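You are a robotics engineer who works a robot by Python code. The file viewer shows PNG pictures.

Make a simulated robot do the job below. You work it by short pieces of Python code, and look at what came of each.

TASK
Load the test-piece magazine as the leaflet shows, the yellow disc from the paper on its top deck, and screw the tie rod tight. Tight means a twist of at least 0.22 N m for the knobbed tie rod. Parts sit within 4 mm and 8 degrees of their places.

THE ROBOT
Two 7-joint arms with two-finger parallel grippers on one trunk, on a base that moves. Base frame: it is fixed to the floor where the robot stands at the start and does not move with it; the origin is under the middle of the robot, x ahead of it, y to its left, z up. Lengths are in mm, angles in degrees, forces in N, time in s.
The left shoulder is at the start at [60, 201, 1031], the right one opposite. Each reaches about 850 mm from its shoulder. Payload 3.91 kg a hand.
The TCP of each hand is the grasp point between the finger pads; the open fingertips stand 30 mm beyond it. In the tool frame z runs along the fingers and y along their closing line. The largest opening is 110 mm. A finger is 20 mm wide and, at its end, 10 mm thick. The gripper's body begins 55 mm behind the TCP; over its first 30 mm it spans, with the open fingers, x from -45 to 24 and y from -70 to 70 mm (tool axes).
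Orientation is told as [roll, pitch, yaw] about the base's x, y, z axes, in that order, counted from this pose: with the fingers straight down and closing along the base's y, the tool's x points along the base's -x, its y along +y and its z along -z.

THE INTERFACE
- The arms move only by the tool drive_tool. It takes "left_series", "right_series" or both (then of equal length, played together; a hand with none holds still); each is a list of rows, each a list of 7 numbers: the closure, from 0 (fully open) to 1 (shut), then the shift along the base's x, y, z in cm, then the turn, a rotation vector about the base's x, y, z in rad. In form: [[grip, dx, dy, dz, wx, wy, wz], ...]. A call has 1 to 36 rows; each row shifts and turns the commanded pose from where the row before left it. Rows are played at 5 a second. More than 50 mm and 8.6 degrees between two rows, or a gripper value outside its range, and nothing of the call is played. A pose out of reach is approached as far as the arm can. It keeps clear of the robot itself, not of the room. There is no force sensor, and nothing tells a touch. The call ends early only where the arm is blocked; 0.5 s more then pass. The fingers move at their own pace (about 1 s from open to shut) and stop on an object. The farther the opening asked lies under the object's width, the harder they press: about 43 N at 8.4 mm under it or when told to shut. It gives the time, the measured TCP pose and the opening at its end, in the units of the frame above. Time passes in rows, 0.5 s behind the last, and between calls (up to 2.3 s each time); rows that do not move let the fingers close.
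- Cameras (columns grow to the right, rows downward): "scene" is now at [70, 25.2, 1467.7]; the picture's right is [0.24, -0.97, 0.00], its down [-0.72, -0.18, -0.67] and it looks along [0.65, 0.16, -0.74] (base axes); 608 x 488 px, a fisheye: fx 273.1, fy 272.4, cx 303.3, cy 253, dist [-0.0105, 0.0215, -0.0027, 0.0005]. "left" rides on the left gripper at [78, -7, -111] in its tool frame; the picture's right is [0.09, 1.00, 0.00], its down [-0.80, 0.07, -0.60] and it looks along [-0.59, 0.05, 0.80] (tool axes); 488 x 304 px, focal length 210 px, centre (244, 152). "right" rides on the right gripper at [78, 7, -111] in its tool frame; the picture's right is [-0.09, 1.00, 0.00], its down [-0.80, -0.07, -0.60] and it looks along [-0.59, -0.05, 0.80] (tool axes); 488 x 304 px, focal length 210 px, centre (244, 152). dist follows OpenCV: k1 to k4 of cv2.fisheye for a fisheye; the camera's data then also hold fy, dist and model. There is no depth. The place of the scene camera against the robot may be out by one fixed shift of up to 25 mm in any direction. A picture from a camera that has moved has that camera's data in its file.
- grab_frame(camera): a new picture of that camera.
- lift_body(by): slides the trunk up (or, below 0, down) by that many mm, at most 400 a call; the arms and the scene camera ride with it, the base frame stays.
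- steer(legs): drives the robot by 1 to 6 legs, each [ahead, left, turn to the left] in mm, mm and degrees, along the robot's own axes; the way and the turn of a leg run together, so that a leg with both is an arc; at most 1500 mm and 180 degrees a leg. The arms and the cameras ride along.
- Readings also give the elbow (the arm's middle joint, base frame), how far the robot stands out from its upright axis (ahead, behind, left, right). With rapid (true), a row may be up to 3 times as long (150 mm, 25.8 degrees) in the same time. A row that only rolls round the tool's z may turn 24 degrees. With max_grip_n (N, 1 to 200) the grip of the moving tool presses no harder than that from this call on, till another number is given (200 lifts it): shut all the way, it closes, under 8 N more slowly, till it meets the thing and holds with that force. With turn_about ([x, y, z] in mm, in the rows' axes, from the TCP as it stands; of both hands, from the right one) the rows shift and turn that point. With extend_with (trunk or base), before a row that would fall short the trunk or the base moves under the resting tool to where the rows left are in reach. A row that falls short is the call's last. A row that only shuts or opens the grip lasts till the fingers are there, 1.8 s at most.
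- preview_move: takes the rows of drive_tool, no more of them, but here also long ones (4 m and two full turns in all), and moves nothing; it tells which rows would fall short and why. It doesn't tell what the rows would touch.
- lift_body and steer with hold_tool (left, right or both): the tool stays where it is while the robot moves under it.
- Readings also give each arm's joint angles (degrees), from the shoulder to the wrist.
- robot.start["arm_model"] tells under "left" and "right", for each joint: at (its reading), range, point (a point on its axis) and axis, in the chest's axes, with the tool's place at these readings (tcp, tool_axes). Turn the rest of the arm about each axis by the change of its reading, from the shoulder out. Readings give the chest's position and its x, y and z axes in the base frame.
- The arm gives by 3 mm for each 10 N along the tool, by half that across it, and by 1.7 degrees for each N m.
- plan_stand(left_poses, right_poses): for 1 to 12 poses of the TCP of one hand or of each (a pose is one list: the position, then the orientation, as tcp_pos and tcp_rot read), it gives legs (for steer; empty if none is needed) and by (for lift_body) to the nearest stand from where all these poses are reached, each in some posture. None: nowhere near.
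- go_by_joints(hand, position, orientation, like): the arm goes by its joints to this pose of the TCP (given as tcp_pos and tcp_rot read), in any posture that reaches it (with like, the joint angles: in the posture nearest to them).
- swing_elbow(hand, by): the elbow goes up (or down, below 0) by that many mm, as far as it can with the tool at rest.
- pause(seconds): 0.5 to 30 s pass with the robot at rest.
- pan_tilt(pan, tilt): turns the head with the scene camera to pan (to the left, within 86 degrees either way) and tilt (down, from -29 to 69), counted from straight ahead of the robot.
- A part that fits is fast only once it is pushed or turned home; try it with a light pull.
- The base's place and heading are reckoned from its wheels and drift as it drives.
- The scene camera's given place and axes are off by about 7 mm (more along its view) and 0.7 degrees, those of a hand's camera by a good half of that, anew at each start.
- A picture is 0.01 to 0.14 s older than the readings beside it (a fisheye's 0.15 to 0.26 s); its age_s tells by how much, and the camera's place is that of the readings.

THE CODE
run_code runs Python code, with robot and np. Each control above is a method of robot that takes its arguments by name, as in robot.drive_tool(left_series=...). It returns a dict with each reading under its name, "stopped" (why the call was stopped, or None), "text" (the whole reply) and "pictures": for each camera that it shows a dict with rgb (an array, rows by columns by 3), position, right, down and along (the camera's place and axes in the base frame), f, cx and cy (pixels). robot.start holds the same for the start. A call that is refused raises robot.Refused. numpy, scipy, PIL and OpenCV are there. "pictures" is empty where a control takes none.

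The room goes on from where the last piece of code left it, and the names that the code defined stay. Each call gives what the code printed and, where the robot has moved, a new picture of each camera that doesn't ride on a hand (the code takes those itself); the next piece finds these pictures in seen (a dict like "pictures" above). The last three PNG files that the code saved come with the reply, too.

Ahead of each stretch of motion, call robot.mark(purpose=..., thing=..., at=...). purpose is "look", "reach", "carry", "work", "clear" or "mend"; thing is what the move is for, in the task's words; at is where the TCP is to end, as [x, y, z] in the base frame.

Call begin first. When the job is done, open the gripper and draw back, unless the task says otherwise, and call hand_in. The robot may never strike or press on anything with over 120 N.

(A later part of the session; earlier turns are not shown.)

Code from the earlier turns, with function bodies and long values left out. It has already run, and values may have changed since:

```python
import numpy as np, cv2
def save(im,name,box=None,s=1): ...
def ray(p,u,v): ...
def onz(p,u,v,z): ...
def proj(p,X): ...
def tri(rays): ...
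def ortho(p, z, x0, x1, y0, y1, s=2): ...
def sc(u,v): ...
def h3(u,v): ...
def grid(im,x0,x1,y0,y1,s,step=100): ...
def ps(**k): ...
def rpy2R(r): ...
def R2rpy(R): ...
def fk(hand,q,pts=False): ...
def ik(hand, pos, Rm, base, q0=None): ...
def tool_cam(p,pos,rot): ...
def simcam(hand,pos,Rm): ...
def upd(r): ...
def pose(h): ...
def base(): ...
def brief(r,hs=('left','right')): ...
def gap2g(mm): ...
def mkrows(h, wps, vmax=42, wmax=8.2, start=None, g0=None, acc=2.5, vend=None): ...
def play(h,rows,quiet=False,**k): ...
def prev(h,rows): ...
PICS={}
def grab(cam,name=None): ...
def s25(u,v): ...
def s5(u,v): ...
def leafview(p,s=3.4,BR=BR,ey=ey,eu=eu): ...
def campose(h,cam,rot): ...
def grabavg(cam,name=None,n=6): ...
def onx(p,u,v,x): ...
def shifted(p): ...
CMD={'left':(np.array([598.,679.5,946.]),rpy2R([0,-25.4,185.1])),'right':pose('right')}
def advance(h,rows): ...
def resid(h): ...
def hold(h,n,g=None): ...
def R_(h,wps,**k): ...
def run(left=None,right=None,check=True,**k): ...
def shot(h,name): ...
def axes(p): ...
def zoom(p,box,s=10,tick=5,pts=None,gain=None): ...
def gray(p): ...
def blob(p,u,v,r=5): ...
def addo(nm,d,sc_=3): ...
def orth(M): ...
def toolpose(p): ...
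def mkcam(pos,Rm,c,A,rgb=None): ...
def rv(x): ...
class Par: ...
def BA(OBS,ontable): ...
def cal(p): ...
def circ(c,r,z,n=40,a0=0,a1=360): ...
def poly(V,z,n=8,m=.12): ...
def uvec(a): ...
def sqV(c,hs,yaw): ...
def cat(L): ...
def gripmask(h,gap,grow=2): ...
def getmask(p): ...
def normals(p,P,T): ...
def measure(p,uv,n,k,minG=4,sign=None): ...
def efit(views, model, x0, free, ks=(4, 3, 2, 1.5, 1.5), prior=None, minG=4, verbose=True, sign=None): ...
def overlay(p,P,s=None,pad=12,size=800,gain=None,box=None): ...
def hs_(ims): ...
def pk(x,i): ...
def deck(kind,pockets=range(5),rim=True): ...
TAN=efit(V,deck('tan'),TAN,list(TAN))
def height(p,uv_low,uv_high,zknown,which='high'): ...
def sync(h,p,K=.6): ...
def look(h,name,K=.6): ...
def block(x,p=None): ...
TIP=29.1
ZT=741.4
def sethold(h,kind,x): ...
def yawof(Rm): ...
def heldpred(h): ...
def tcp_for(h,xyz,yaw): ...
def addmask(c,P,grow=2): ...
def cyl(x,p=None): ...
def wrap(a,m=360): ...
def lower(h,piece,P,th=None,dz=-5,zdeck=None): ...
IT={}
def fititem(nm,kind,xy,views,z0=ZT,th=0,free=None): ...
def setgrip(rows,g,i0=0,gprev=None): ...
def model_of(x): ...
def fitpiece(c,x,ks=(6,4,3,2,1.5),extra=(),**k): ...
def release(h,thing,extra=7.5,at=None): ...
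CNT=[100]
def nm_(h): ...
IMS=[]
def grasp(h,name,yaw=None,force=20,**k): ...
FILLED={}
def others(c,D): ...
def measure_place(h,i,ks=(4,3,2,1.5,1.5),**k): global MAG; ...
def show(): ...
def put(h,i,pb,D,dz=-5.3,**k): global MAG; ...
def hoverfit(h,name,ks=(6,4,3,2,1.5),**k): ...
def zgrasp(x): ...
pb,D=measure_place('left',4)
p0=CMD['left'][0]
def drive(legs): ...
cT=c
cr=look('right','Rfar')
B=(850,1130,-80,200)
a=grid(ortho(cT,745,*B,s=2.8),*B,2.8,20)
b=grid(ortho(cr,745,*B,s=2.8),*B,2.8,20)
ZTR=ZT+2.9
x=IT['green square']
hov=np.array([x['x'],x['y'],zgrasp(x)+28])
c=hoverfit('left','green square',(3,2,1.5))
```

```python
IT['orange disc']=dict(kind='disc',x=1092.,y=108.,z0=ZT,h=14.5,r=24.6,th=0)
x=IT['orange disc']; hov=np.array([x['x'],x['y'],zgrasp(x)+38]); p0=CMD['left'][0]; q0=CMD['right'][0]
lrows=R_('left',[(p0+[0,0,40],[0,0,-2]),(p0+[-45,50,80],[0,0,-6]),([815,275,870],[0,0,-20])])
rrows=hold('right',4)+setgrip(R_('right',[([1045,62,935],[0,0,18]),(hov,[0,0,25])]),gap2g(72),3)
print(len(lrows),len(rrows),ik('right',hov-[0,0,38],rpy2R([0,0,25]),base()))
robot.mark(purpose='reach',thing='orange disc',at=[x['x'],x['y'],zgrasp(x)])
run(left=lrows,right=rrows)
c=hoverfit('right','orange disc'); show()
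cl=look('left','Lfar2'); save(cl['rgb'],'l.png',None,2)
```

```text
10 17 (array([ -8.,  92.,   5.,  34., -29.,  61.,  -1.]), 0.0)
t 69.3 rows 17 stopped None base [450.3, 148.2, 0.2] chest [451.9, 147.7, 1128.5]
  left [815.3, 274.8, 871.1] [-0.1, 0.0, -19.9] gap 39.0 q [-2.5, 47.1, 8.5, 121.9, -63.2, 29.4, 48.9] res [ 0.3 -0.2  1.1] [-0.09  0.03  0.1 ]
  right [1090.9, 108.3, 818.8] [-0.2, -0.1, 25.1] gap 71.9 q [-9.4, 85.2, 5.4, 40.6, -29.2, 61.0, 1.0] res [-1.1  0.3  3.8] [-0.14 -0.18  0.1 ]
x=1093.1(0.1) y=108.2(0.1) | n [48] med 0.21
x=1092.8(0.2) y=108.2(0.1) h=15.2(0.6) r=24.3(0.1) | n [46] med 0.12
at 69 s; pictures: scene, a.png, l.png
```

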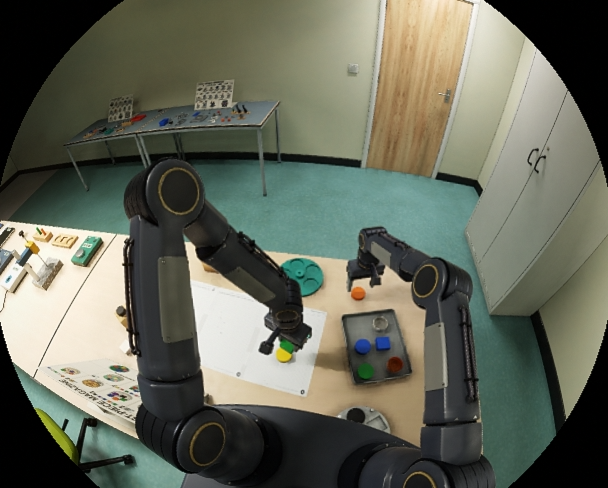

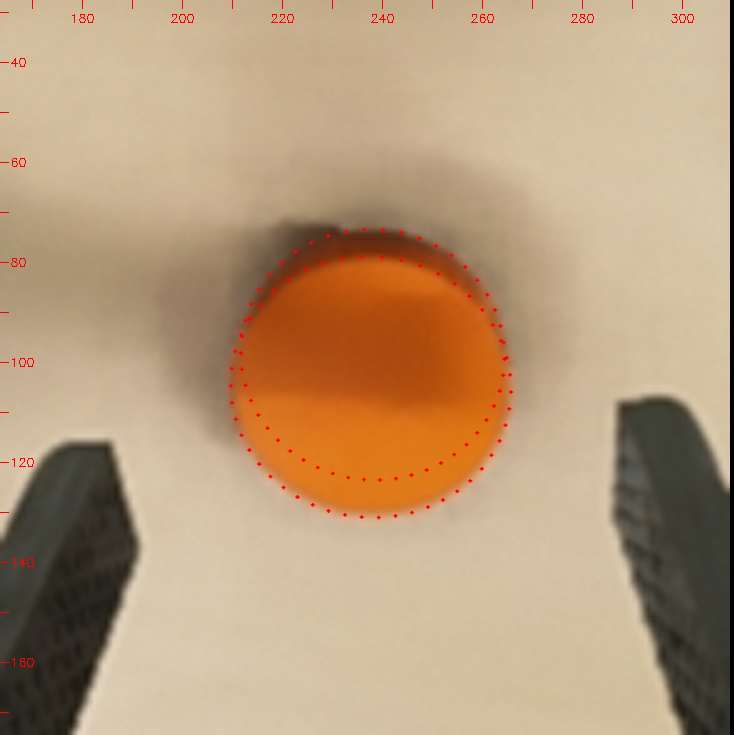

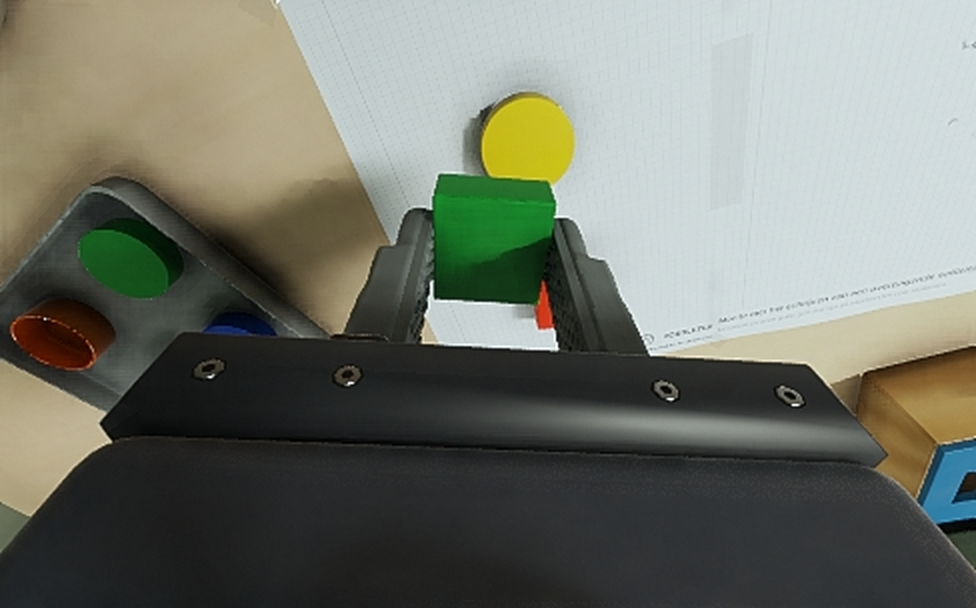

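```python
print(CMD['right'][0],toolpose(PICS['R%d'%CNT[0]])[0])
IT['orange disc'].update(r=24.3,h=15)
grasp('right','orange disc',25)
print(CMD['right'][0])
p0=CMD['right'][0]
robot.mark(purpose='carry',thing='orange disc',at=[589,-17,798])
run(right=R_('right',[(p0+[-3,0,35],[0,0,25]),(p0+[-70,-25,80],[0,0,31]),([779,-17,858],[0,0,57.7])]))
drive([[-190,0,0]])
c=look('right',nm_('right')); IMS.append(zoom(c,(110,0,380,180),4,0)); show()
cl=look('left','Ltan1'); save(cl['rgb'],'l.png',None,3)
```

```text
[1091.60408674  108.3779712   816.79039853] [1091.34014456  108.62995201  817.98399755]
t 70.5 rows 4 stopped None base [450.3, 148.2, 0.2] chest [452.0, 147.7, 1128.5]
  right [1091.9, 107.0, 777.4] [-0.1, 0.1, 25.2] gap 71.9 q [-8.4, 91.0, 5.0, 35.5, -29.2, 59.9, -0.3] res [-1.2 -1.2  0.4] [-0.13  0.05  0.2 ]
x=1093.5(0.1) y=108.6(0.1) | n [40] med 0.18
t 73.0 rows 1 stopped None base [450.3, 148.2, 0.2] chest [452.0, 147.7, 1128.5]
  right [1091.5, 106.5, 777.7] [-0.1, 0.4, 25.2] gap 48.3 q [-8.4, 91.1, 5.0, 35.3, -29.1, 60.3, -0.3] res [-1.1 -1.3  0.5] [-0.23  0.29  0.12]
x=1092.9(0.1) y=107.8(0.1) | n [40] med 0.23
in hand [-1.4  0.  36.4] -25.1
[1091.73583642  107.30587555  777.84337928]
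t 76.6 rows 12 stopped None base [450.3, 148.2, 0.2] chest [449.9, 147.3, 1128.1]
  right [780.4, -15.9, 857.7] [0.5, -0.2, 57.3] gap 48.3 q [-13.9, 46.3, -12.5, 129.5, -57.9, 12.6, 5.2] res [ 1.4  1.1 -0.3] [ 0.44  0.31 -0.4 ]
t=78.2 stopped=None base=[260.7, 151.2, 0.0] chestz=1129.0
 left [630.7, 273.8, 871.4] [-0.1, 0.1, -20.1] gap 39.0 q [-2.2, 47.2, 8.8, 121.5, -62.8, 29.8, 48.3] elbow [571.9, 418.6, 1345.3]
 right [593.1, -15.8, 858.4] [0.1, 0.1, 57.3] gap 48.3 q [-14.7, 46.4, -13.0, 129.5, -58.0, 12.6, 5.7] elbow [559.5, -76.5, 1370.0]
left rode [-185.7   -0.8   -0.4]
right rode [-1.876e+02  1.000e-01  2.000e-01]
at 78 s; pictures: scene, a.png, l.png
```

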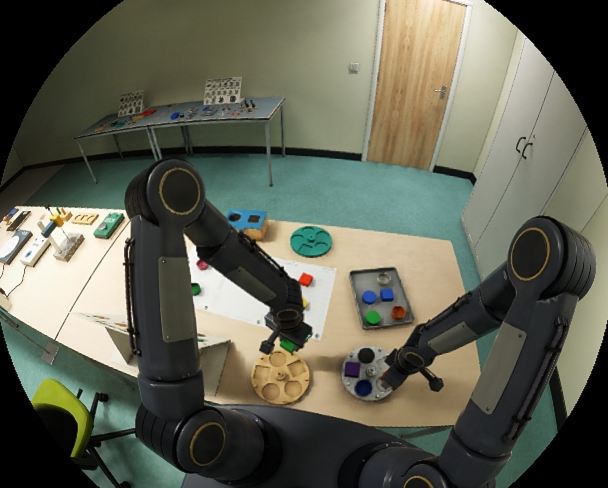

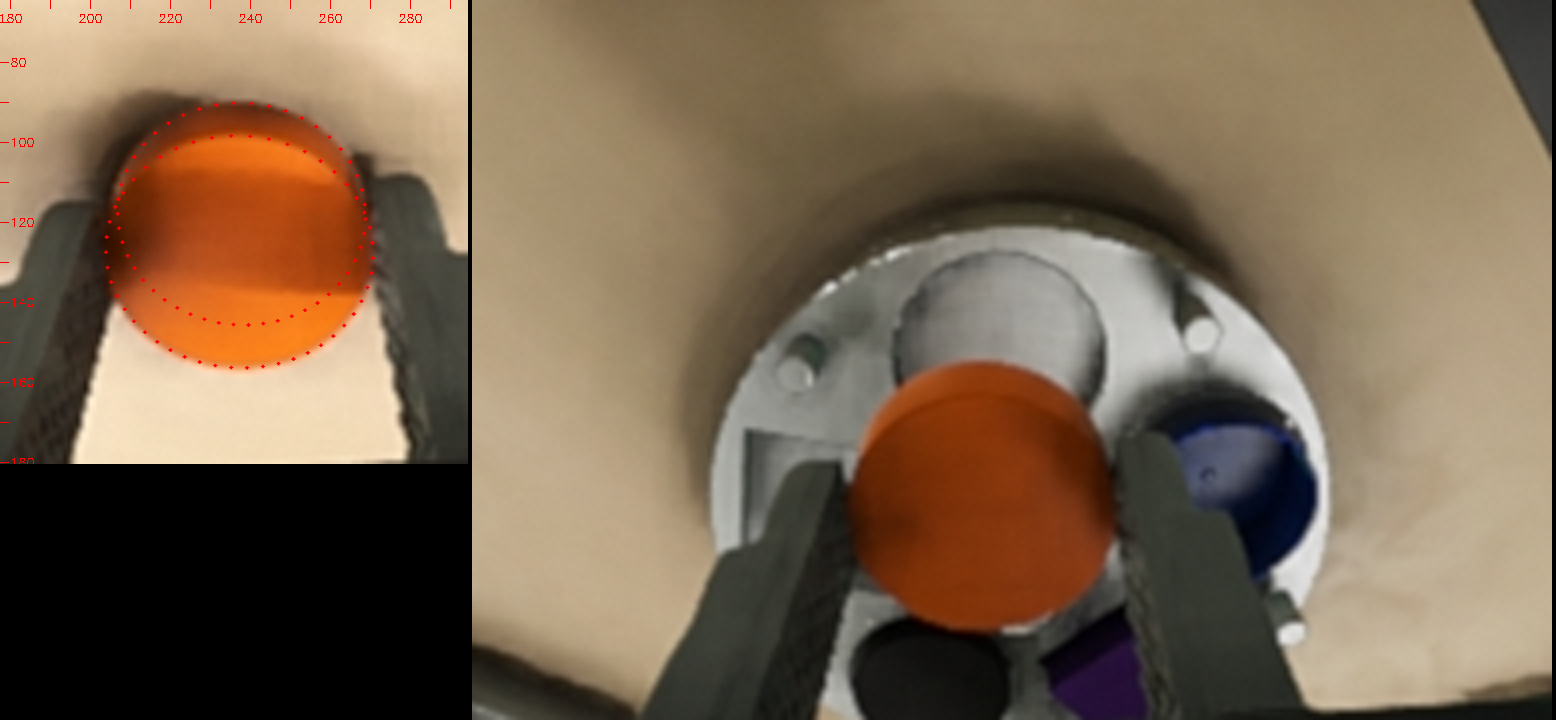

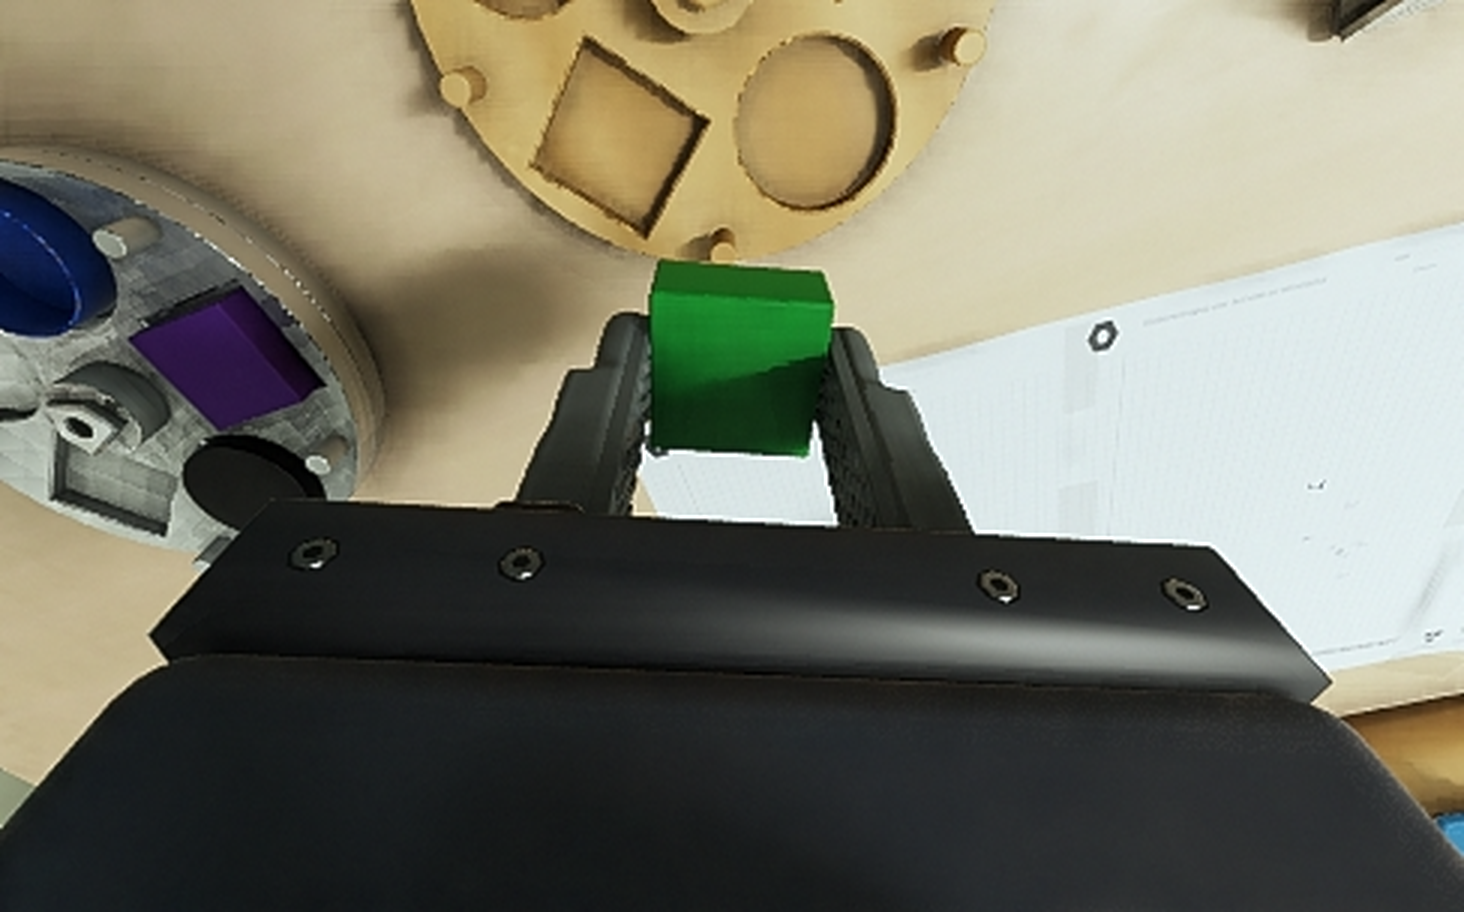

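```python
pb,D=measure_place('right',1,ks=(6,4,3,2,1.5)); MAG=dict(D)
print('left view:'); efit([others(addmask(cl,block(heldpred('left'))[0]),MAG)],deck('grey'),MAG,['x','y'],ks=(4,3,2,1.5))
TAN=dict(MAG,**{k:TAN[k] for k in('x','y','th','z')})
TAN=efit([addmask(cl,block(heldpred('left'))[0])],deck('tan'),TAN,['x','y','th'],ks=(6,4,3,2,1.5)); efit([addmask(cl,block(heldpred('left'))[0])],deck('tan'),TAN,['x','y','th','z'],ks=(2,1.5))
yaw=wrap(MAG['th']-72+180); tgt=tcp_for('right',[*pk(MAG,1),MAG['z']+18],yaw)
run(right=R_('right',[(tgt,[0,0,yaw])],vmax=20,acc=1.5))
pb,D=measure_place('right',1); efit([others(addmask(cal(PICS['R%d'%CNT[0]]),cyl(pb)[0]),D)],deck('grey'),D,['x','y','z'],ks=(2,1.5)); IMS.pop(0); show()
```

```text
x=593.3(0.1) y=-14.5(0.1) | n [30] med 0.18
slip 0.1 -0.5
x=618.3(0.1) y=31.1(0.1) th=-50.3(0.2) | n [65] med 0.21
deck moved -0.1 1.8 pocket-piece [-4.5 -1. ]
left view:
x=619.6(0.1) y=28.5(0.2) | n [79] med 0.28
x=551.3(0.1) y=287.0(0.1) th=24.5(0.1) | n [94] med 0.29
x=551.4(0.1) y=286.9(0.1) th=24.5(0.1) z=754.2(0.4) | n [90] med 0.25
t 79.3 rows 3 stopped None base [260.7, 151.2, 0.0] chest [263.0, 146.3, 1127.8]
  right [587.8, -18.0, 821.8] [-0.4, -0.4, 57.8] gap 48.3 q [-23.0, 57.1, -25.0, 128.6, -60.7, -1.1, 11.1] res [-0.3 -1.3 -0. ] [ 0.12 -0.55  0.08]
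x=588.7(0.1) y=-16.9(0.1) | n [30] med 0.17
slip 0.1 -0.8
x=619.4(0.1) y=31.0(0.1) th=-50.0(0.3) | n [50] med 0.26
deck moved 1.1 -0.1 pocket-piece [1.5 1.2]
x=619.3(0.1) y=30.9(0.2) z=768.2(0.4) | n [51] med 0.26
at 79 s; pictures: scene, a.png
```

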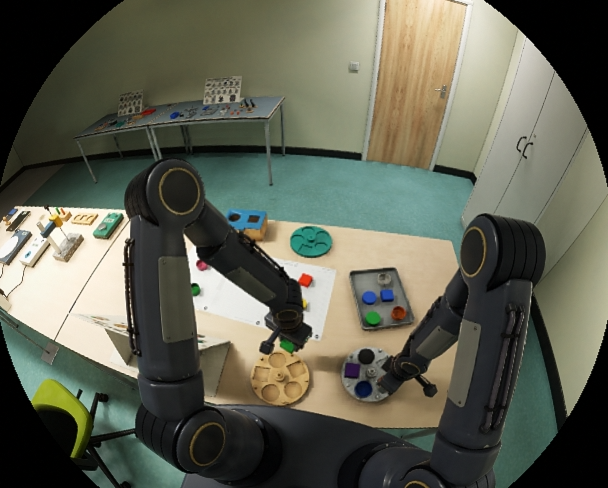

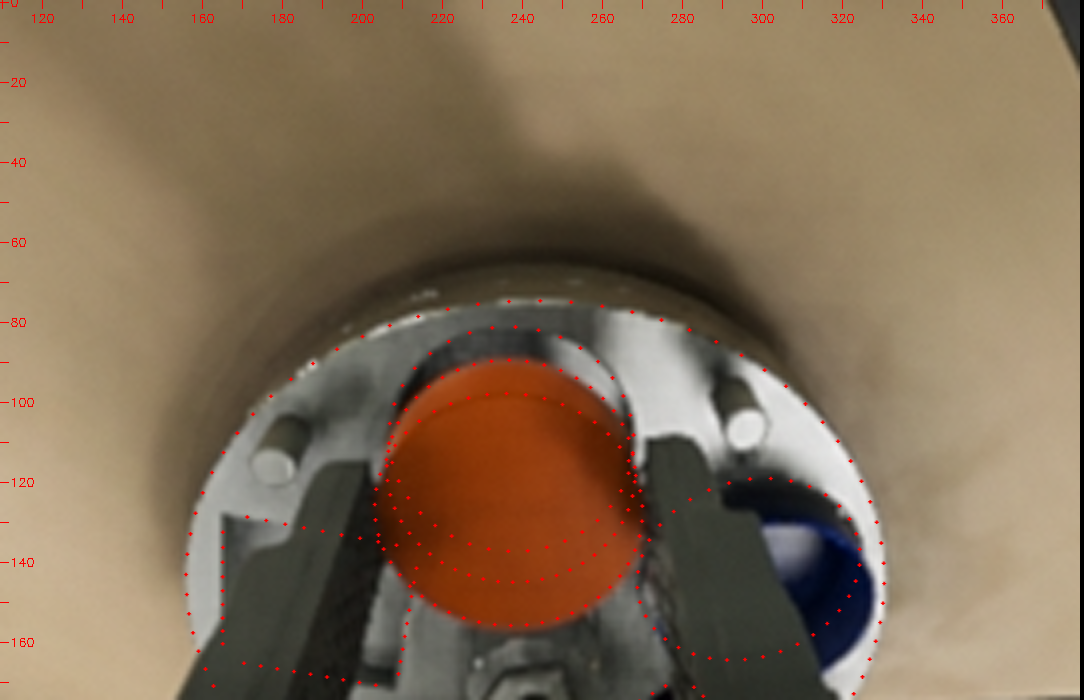

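```python
hp=heldpred('right'); pb=dict(pb,x=(pb['x']+hp['x'])/2,y=(pb['y']+hp['y'])/2)
put('right',1,pb,D,dz=-5.3)
q0=CMD['right'][0]
rrows=R_('right',[(q0+[0,0,28],[0,0,57]),(q0+[25,-45,62],[0,0,50]),([770,-235,885],[0,0,15])])
yaw=wrap(MAG['th']); tgt=tcp_for('left',[*pk(MAG,0),MAG['z']+25],yaw)
lrows=hold('left',5)+R_('left',[(tgt+[-3,55,34],[0,0,yaw+6]),(tgt,[0,0,yaw])])
robot.mark(purpose='carry',thing='green square',at=(tgt-[0,0,30]).round().tolist())
run(left=lrows,right=rrows)
pb,D=measure_place('left',0); show()
```

```text
correct [  1.7   0.9 -23.3] 0
t 80.6 rows 5 stopped None base [260.7, 151.2, 0.0] chest [263.1, 146.3, 1127.8]
  right [589.0, -16.9, 797.7] [0.2, 0.2, 57.8] gap 48.3 q [-23.8, 62.9, -26.8, 126.0, -59.3, -4.5, 11.3] res [-0.4 -0.4 -0.8] [-0.06  0.28  0.04]
x=590.1(0.2) y=-16.5(0.2) | n [21] med 0.26
slip 0.8
t 81.4 rows 1 stopped None base [260.7, 151.2, 0.0] chest [263.1, 146.2, 1127.8]
  right [589.1, -16.9, 797.5] [0.2, 0.2, 57.8] gap 56.2 q [-23.7, 62.9, -26.7, 125.9, -59.3, -4.4, 11.3] res [-0.2 -0.  -0.6] [-0.04  0.08  0.03]
x=589.7(0.1) y=-16.6(0.1) | n [41] med 0.19
seated off [-0.5 -0.9]
t 85.6 rows 15 stopped None base [260.7, 151.2, 0.0] chest [265.2, 144.8, 1128.5]
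  left [652.5, -11.8, 829.2] [-0.1, -0.4, -49.9] gap 39.0 q [-27.2, 79.7, 23.0, 81.3, -56.3, 49.1, 32.6] res [-1.9 -0.7 -0.7] [-0.37 -0.18  0.26]
  right [768.3, -234.8, 886.7] [-0.1, -0.2, 15.3] gap 56.1 q [23.8, 46.1, 2.8, 85.4, -30.1, 44.4, -16.2] res [-1.7  0.2  1.7] [-0.04 -0.22  0.3 ]
x=653.2(0.2) y=-11.1(0.2) th=-49.8(0.6) | n [19] med 0.23
slip -0.0 0.1
x=619.8(0.1) y=31.1(0.1) th=-50.5(0.2) | n [43] med 0.27
deck moved 0.8 0.1 pocket-piece [ 1.6 -0.4]
at 86 s; pictures: scene, a.png
```

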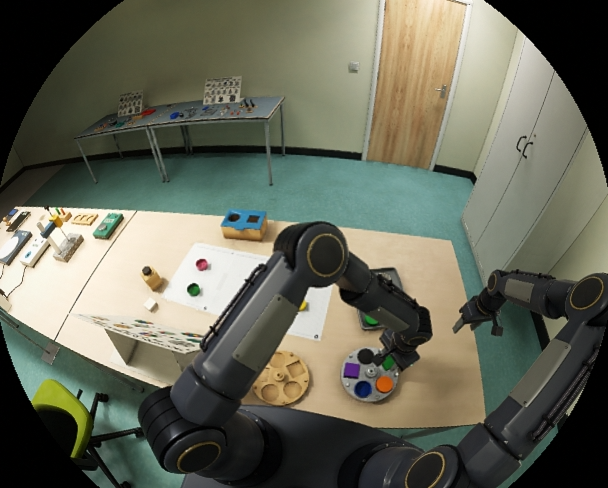

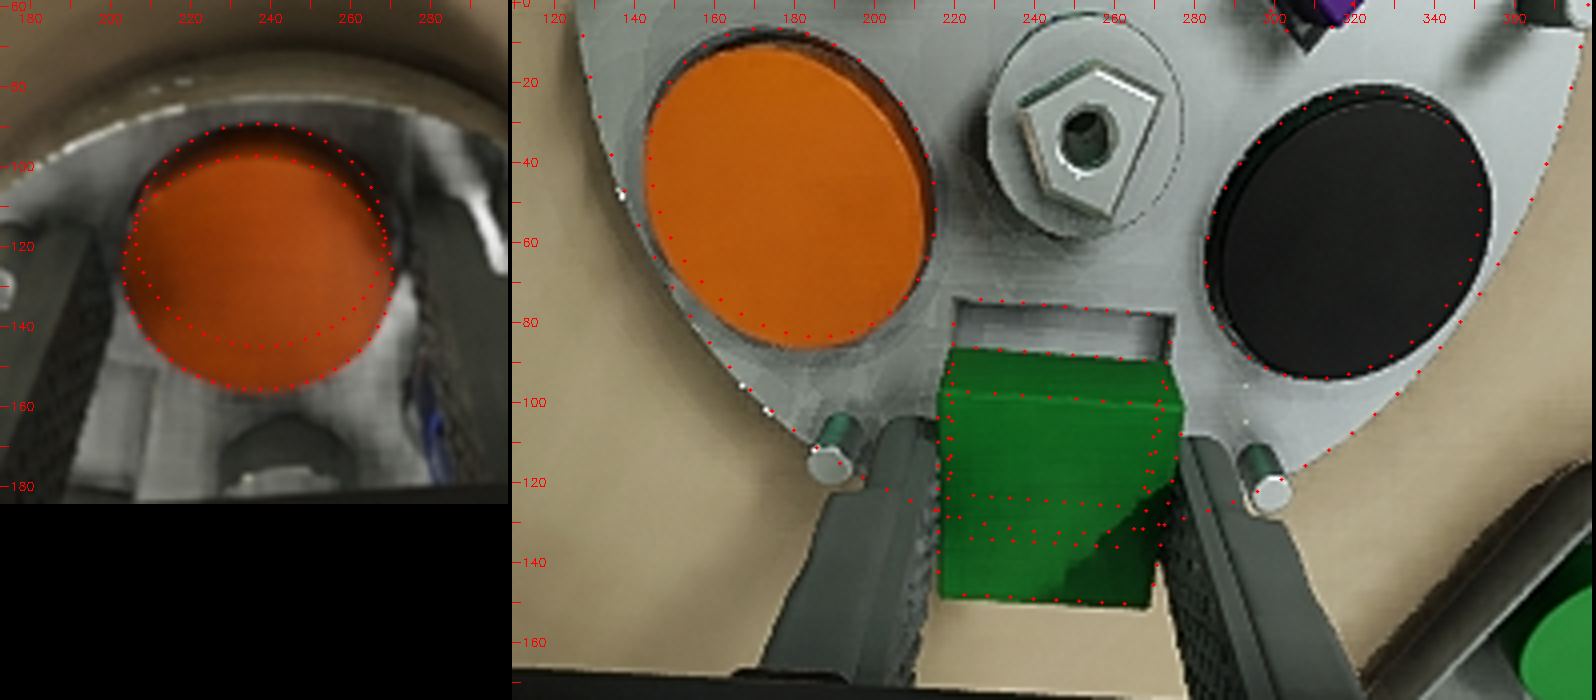

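```python
cH=cal(PICS['L%d'%CNT[0]])
put('left',0,pb,D,dz=-5.3); cS=cal(PICS['L%d'%CNT[0]])
def hubm(x,p=None): return circ((x['x'],x['y']),x['r'],x['z'],48)
hb=efit([cH,cS,cl],hubm,dict(x=MAG['x'],y=MAG['y'],r=16.5,z=782.5),['x','y','r','z'],ks=(3,2,1.5))
IMS+=[overlay(v,hubm(hb)[0],pad=14,size=520) for v in(cH,cl)]; show()
save(zoom(cl,(0,40,140,200),7),'b.png')
```

```text
correct [  1.7  -0.5 -29.8] -0.5
t 86.9 rows 5 stopped None base [260.7, 151.2, 0.0] chest [265.3, 144.8, 1128.5]
  left [654.6, -12.5, 799.7] [-0.1, -0.1, -50.9] gap 39.0 q [-27.1, 83.6, 21.4, 78.9, -57.3, 47.2, 31.5] res [-0.4 -1.2  0.1] [-0.14  0.01 -0.4 ]
x=654.5(0.3) y=-12.1(0.3) th=-50.7(0.7) | n [16] med 0.26
slip 0.2
t 87.7 rows 1 stopped None base [260.7, 151.2, 0.0] chest [265.2, 144.8, 1128.5]
  left [654.7, -12.4, 800.6] [-0.1, 0.0, -50.9] gap 47.1 q [-27.1, 83.6, 21.5, 78.7, -57.2, 47.3, 31.3] res [ 0.1 -0.5  1. ] [ 0.02  0.08 -0.16]
x=654.2(0.1) y=-11.4(0.1) th=-50.4(0.5) | n [29] med 0.27
seated off [-0.7  0. ]
x=619.0(0.1) y=30.6(0.1) r=16.2(0.1) z=781.7(0.3) | n [42, 37, 26] med 0.35
at 88 s; pictures: scene, a.png, b.png
```

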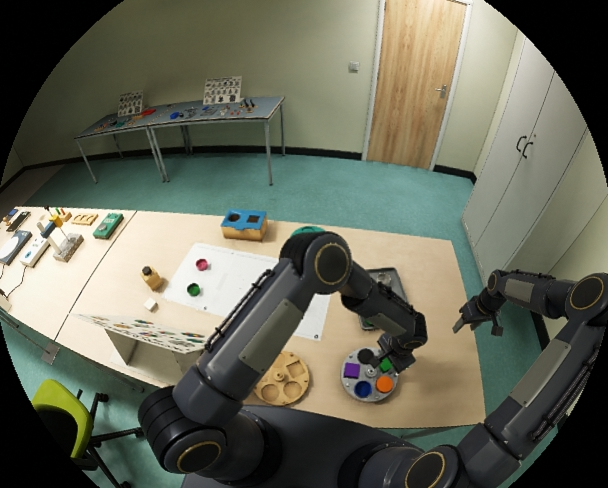

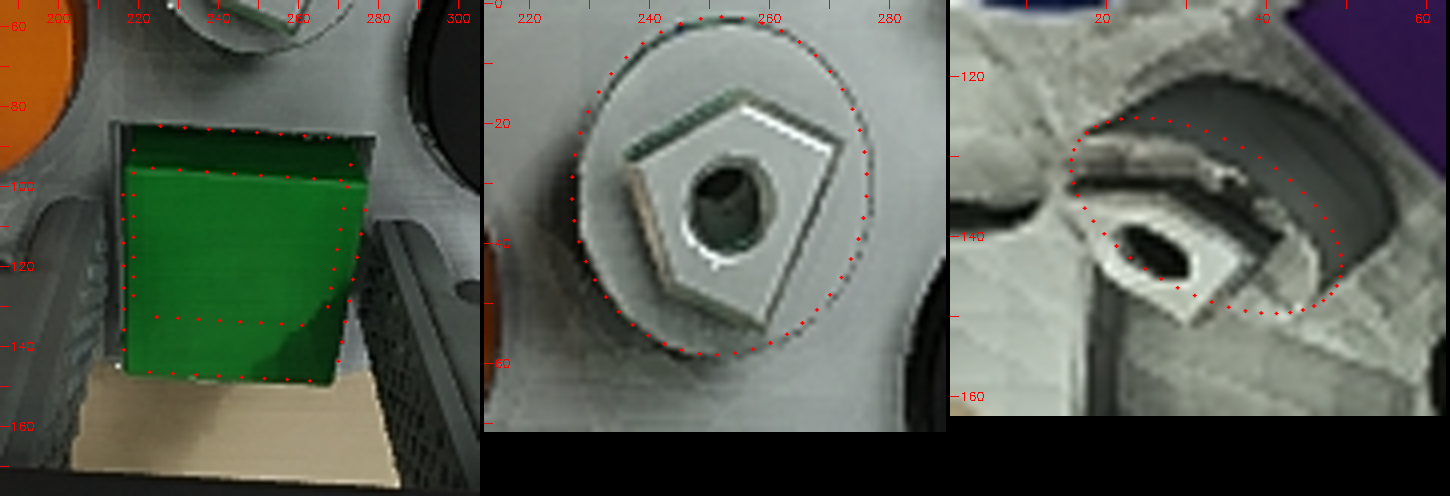

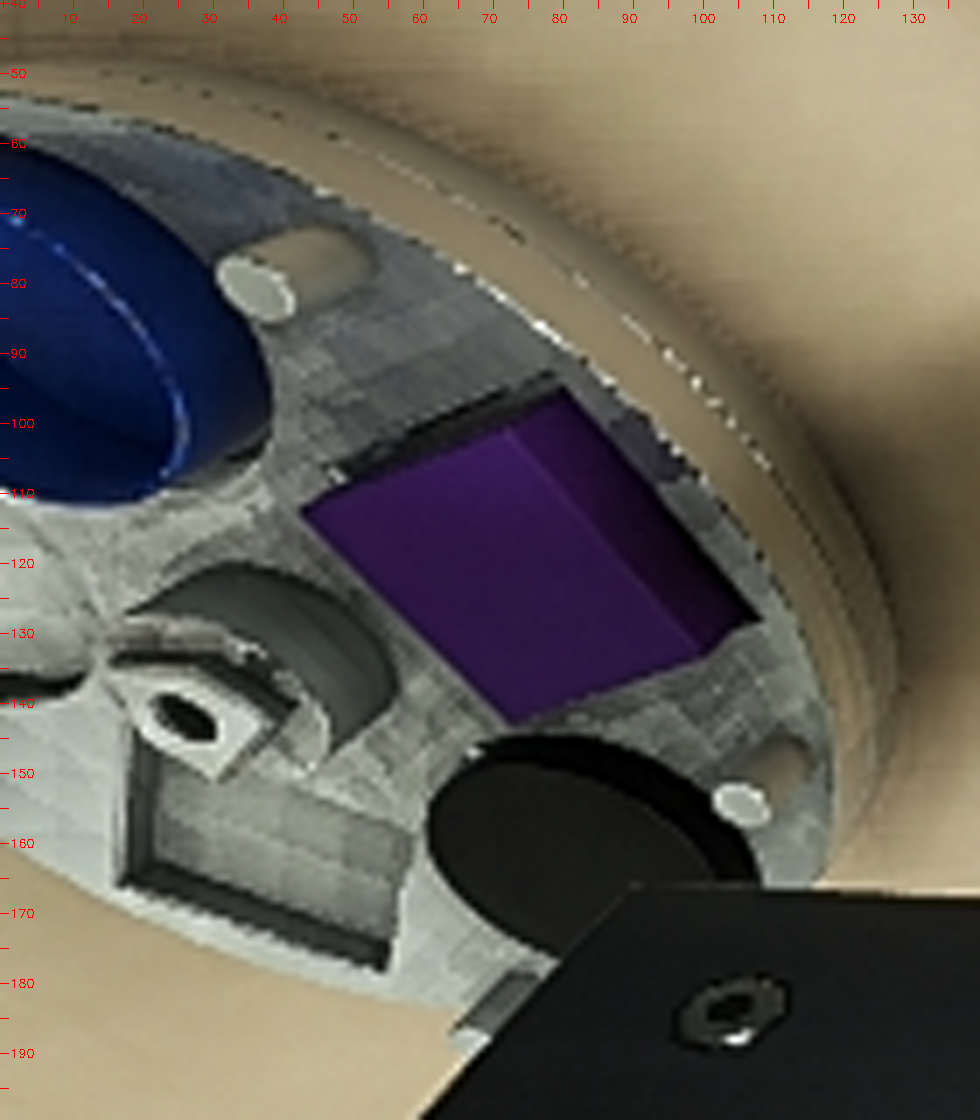

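```python
print('hole',tri([ray(cH,253.2,34.5),ray(cl,26,142)]))
print('posts',height(cl,(47.5,76),(36,80.7),MAG['z'],'low'),height(cl,(111.5,148.5),(105.3,154.3),MAG['z'],'low'),'hub',height(cl,(56,137.5),(47,144),MAG['z'],'low'))
print([onz(cH,*uv,783).round(1)[:2]-[MAG['x'],MAG['y']] for uv in[(189,115.5),(300,122.5)]])
p0=CMD['left'][0]
robot.mark(purpose='reach',thing='tan deck',at=[TAN['x'],TAN['y'],786])
rows=R_('left',[(p0+[0,0,28],[0,0,-50]),([645,20,858],[0,0,-25]),([618,85,866],[0,0,15])],vend=1.2)
run(left=setgrip(rows,gap2g(58),4))
c=look('left',nm_('left'))
Dn=efit([others(c,MAG)],deck('grey'),MAG,['x','y','th'],ks=(3,2,1.5))
for i,x in FILLED.items():
    P=pk(Dn,i); y=dict(x,x=P[0],y=P[1],z0=Dn['z']-6,th=Dn['th']-72*i); y2=fitpiece(c,y,(2,1.5),verbose=False); print(i,round(y2['x']-P[0],1),round(y2['y']-P[1],1))
save(overlay(c,deck('grey')(Dn)[0],box=(60,0,330,180),s=6),'a.png')
```

```text
hole (array([618.98693038,  30.9496303 , 790.88120264]), [0.5, 0.5])
posts 782.0198979113051 780.4260804327745 hub 781.6098797601921
[array([  5.53285597, -78.58100576]), array([ 76.63285597, -18.38100576])]
t 90.5 rows 11 stopped None base [260.7, 151.2, 0.0] chest [265.1, 145.0, 1128.2]
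  left [616.5, 85.6, 866.5] [0.3, -0.2, 14.9] gap 58.1 q [-31.1, 62.1, 8.2, 104.9, -45.4, 34.4, 93.1] res [-1.5  0.6  0.5] [ 0.34 -0.12 -0.1 ]
x=618.0(0.1) y=29.1(0.1) th=-49.7(0.1) | n [65] med 0.18
3 0.7 1.1
2 -0.4 1.7
4 -0.2 0.1
1 1.0 0.8
0 0.5 -0.3
at 91 s; pictures: scene, a.png
```

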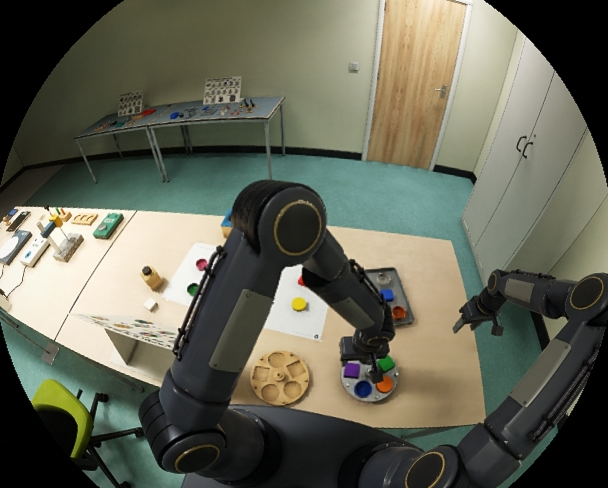

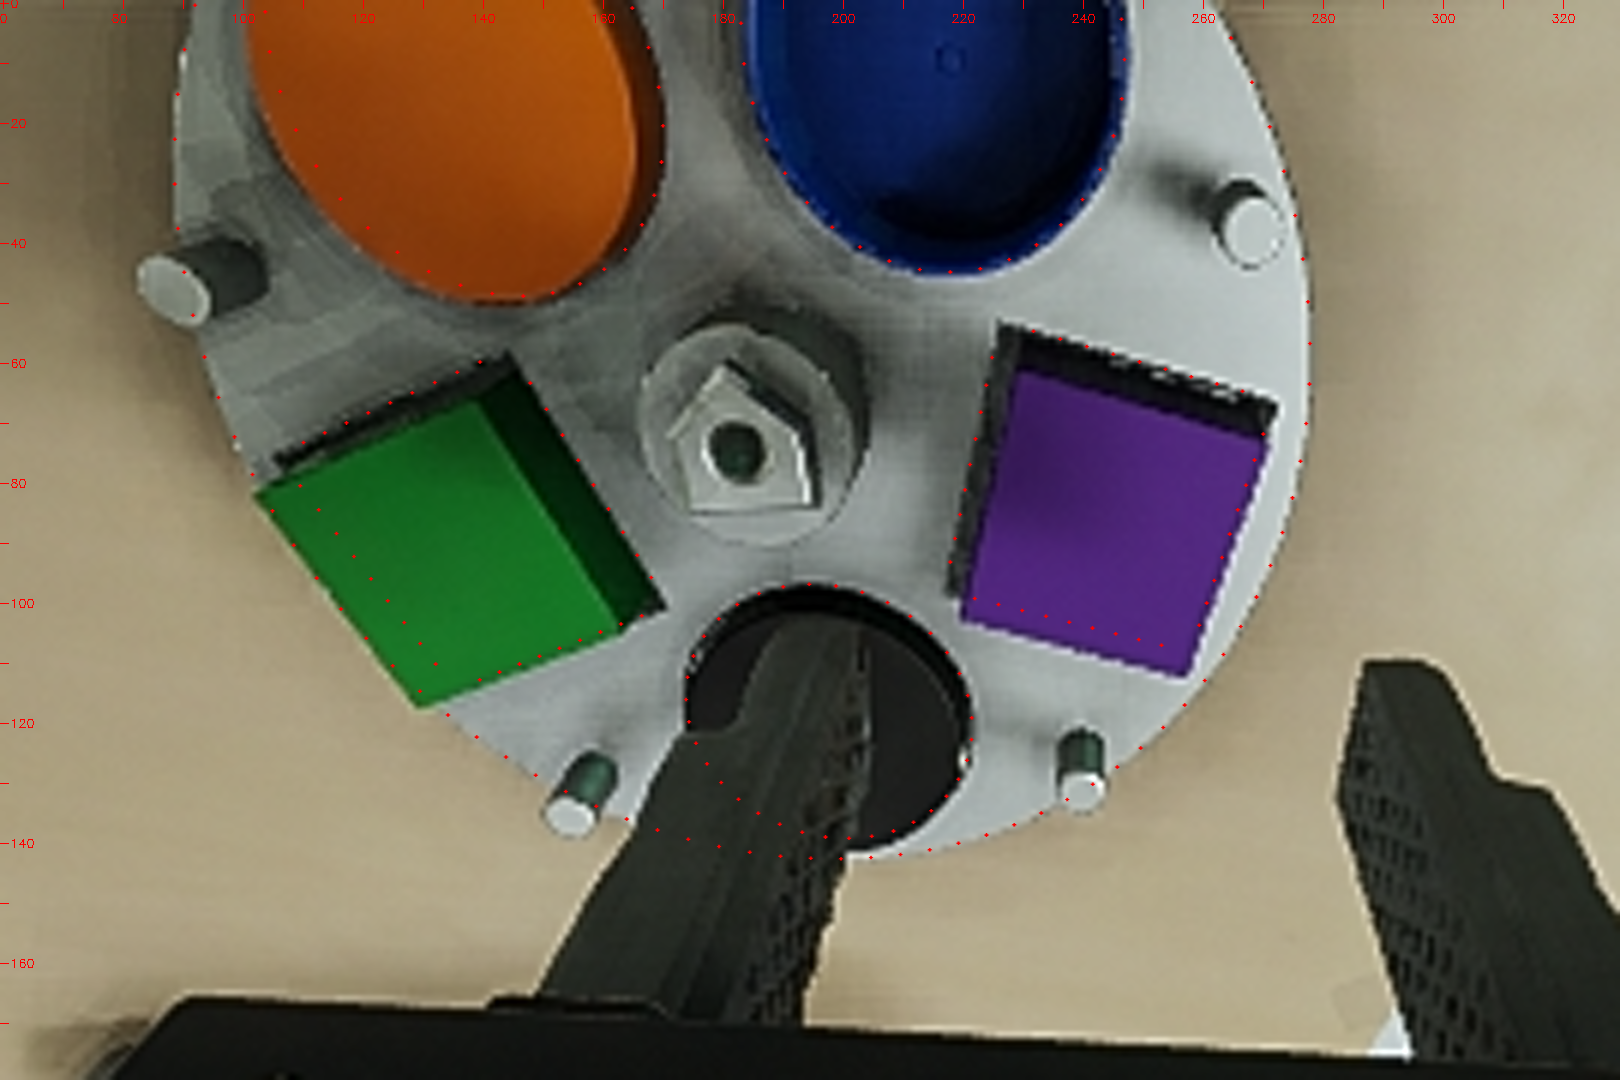

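```python
cB=c; BASE_B=dict(Dn)
for i in(0,3,1,2):
    x=FILLED[i]; P=pk(Dn,i); y=dict(x,x=P[0],y=P[1],z0=Dn['z']-6,th=Dn['th']-72*i)
    def topm(x,p=None): return poly(sqV((x['x'],x['y']),x['hs'],x['th']),x['z0']+x['h'],10) if x['kind']=='sq' else circ((x['x'],x['y']),x['r'],x['z0']+x['h'],48)
    print(i,end=' '); efit([cB]+([cl] if i in(2,3) else [cS]),topm,y,['x','y','h'],ks=(2,1.5,1.5))
hov=np.array([TAN['x'],TAN['y'],828.])
run(left=R_('left',[([575,215,858],[0,0,68]),(hov,[0,0,90])],acc=1.5))
c=look('left',nm_('left')); cTan=c
TAN=efit([c],deck('tan'),TAN,['x','y','th'],ks=(3,2,1.5)); efit([c,cl],deck('tan'),TAN,['x','y','th','z'],ks=(2,1.5))
hb=efit([c],hubm,dict(x=TAN['x'],y=TAN['y'],r=16.2,z=TAN['z']+14.5),['x','y','r'],ks=(2,1.5))
save(overlay(c,np.vstack([deck('tan')(TAN)[0],hubm(hb)[0]]),box=(110,0,380,180),s=6),'a.png')
```

```text
0 x=653.0(0.2) y=-11.0(0.2) h=23.3(0.5) | n [31, 35] med 0.21
3 x=615.1(0.2) y=85.4(0.1) h=19.3(0.2) | n [35, 31] med 0.28
1 x=589.6(0.1) y=-16.5(0.2) h=16.6(0.5) | n [29, 17] med 0.25
2 x=563.7(0.1) y=44.1(0.1) h=21.7(0.2) | n [25, 18] med 0.19
t 93.5 rows 11 stopped None base [260.7, 151.2, 0.0] chest [264.9, 145.7, 1126.7]
  left [552.1, 285.8, 830.4] [0.2, 0.1, 90.2] gap 58.1 q [-31.3, 58.2, -25.3, 134.2, -29.4, -4.3, 135.6] res [ 0.8 -1.2  2.4] [-0.1  0.2  0.2]
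x=552.4(0.1) y=287.2(0.1) th=24.4(0.1) | n [168] med 0.28
x=552.2(0.1) y=287.3(0.1) th=24.3(0.1) z=753.8(0.1) | n [161, 91] med 0.30
x=552.0(0.1) y=287.8(0.1) r=15.6(0.1) | n [39] med 0.09
at 94 s; pictures: scene, a.png
```

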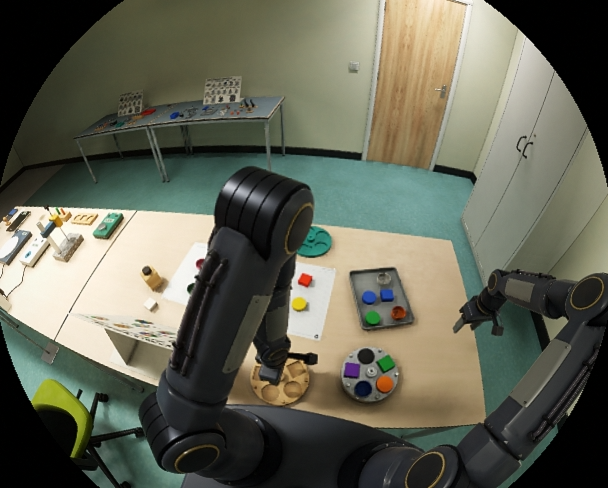

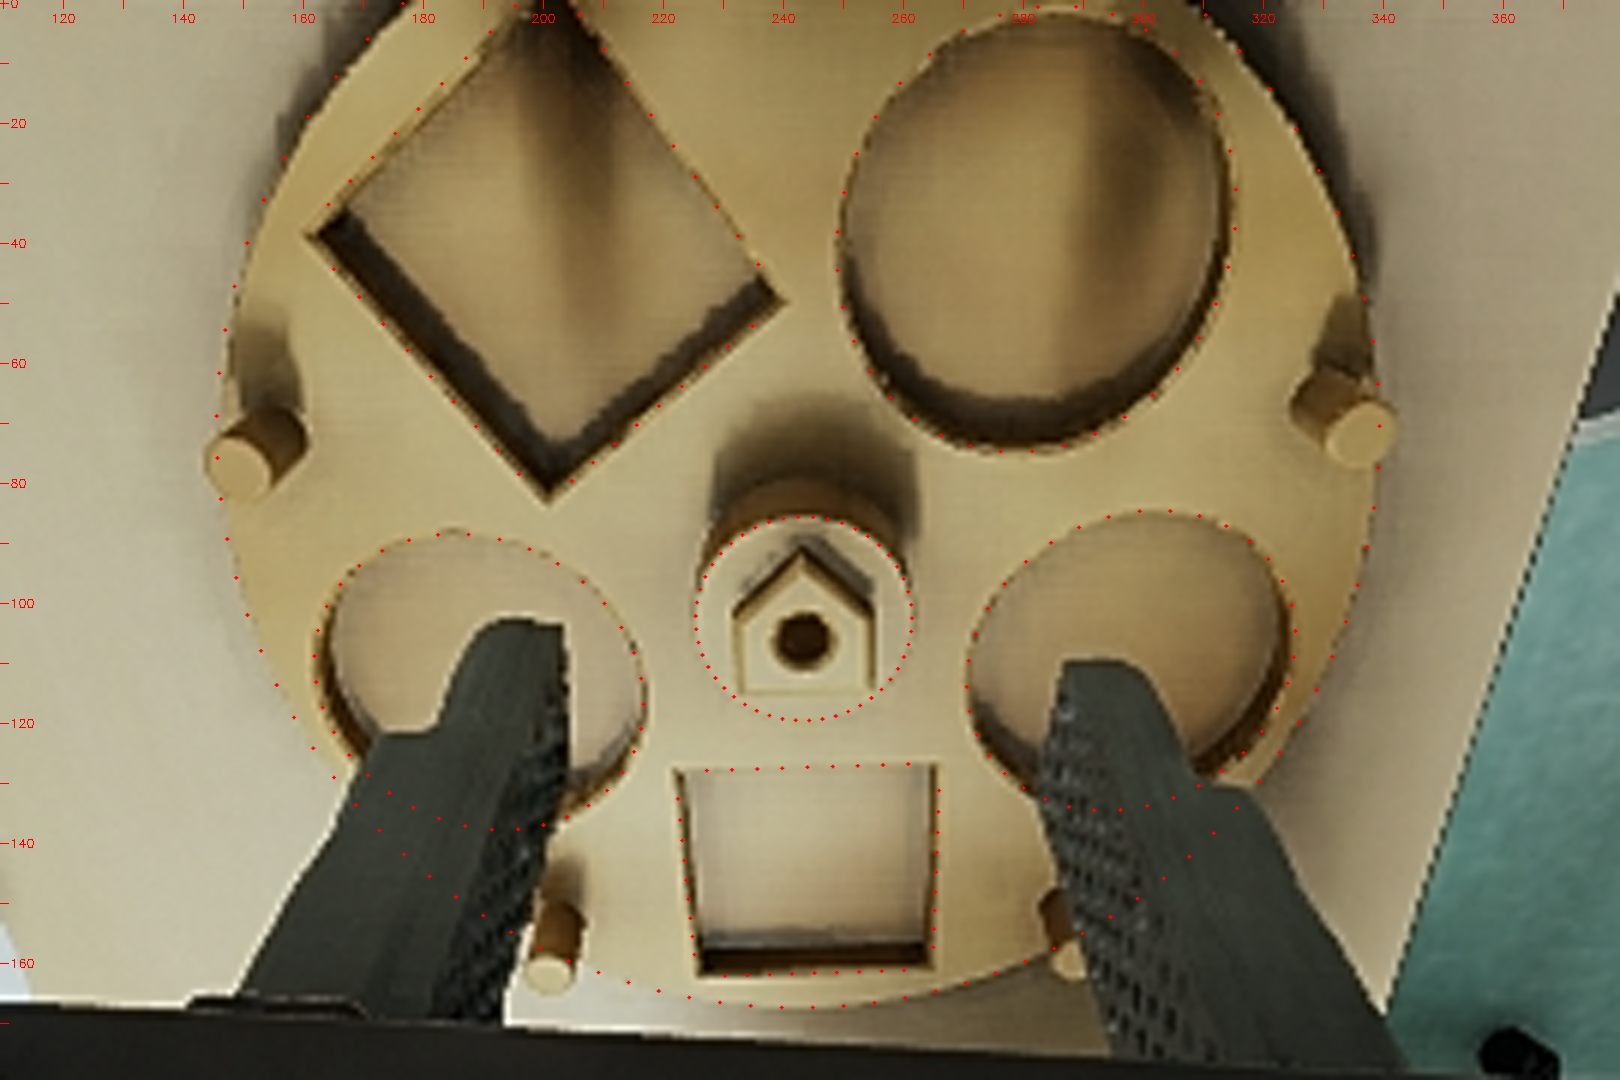

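```python
TAN['z']=753.8
end=np.array([552.3,287.4,TAN['z']+2.3+TIP])
robot.mark(purpose='reach',thing='tan deck',at=end.round().tolist())
run(left=R_('left',[(end+[0,0,16],[0,0,90]),(end,[0,0,90])],vmax=16,acc=1.5,vend=2))
c=look('left',nm_('left')); T1=efit([c],deck('tan'),TAN,['x','y','th'],ks=(3,2,1.5)); efit([c],deck('tan'),T1,['x','y','th','z'],ks=(2,1.5)); print(CMD['left'][0])
assert np.hypot(T1['x']-CMD['left'][0][0],T1['y']-CMD['left'][0][1])<2.5
run(left=hold('left',1,1.0),max_grip_n=40)
c=look('left',nm_('left')); T1=efit([c],deck('tan'),T1,['x','y','th'],ks=(3,2,1.5)); cG=c
sethold('left','deck',dict(T1,z0=T1['z']))
save(overlay(c,deck('tan')(T1)[0],box=(90,0,400,180),s=5),'a.png')
```

```text
t 94.9 rows 5 stopped None base [260.7, 151.2, 0.0] chest [265.8, 144.8, 1128.6]
  left [554.0, 287.0, 783.6] [0.2, 0.1, 90.2] gap 58.1 q [-30.4, 69.6, -27.3, 130.0, -32.5, -12.2, 140.3] res [ 1.7 -0.4 -1.6] [-0.1  0.2  0.2]
x=551.9(0.1) y=286.2(0.1) th=24.5(0.1) | n [114] med 0.47
x=552.1(0.1) y=286.0(0.1) th=24.4(0.1) z=754.6(0.1) | n [123] med 0.29
[553.63277765 287.06161182 784.78302412]
t 96.1 rows 1 stopped None base [260.7, 151.2, 0.0] chest [265.9, 144.8, 1128.5]
  left [553.8, 287.1, 784.7] [0.0, 0.0, 89.8] gap 30.7 q [-30.7, 69.6, -27.5, 130.2, -32.4, -12.5, 140.1] res [ 0.2  0.  -0.1] [ 0.03 -0.08 -0.33]
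x=553.7(0.1) y=285.8(0.1) th=24.4(0.1) | n [109] med 0.53
in hand [ 1.5  0.  31.2] 24.4
at 96 s; pictures: scene, a.png
```

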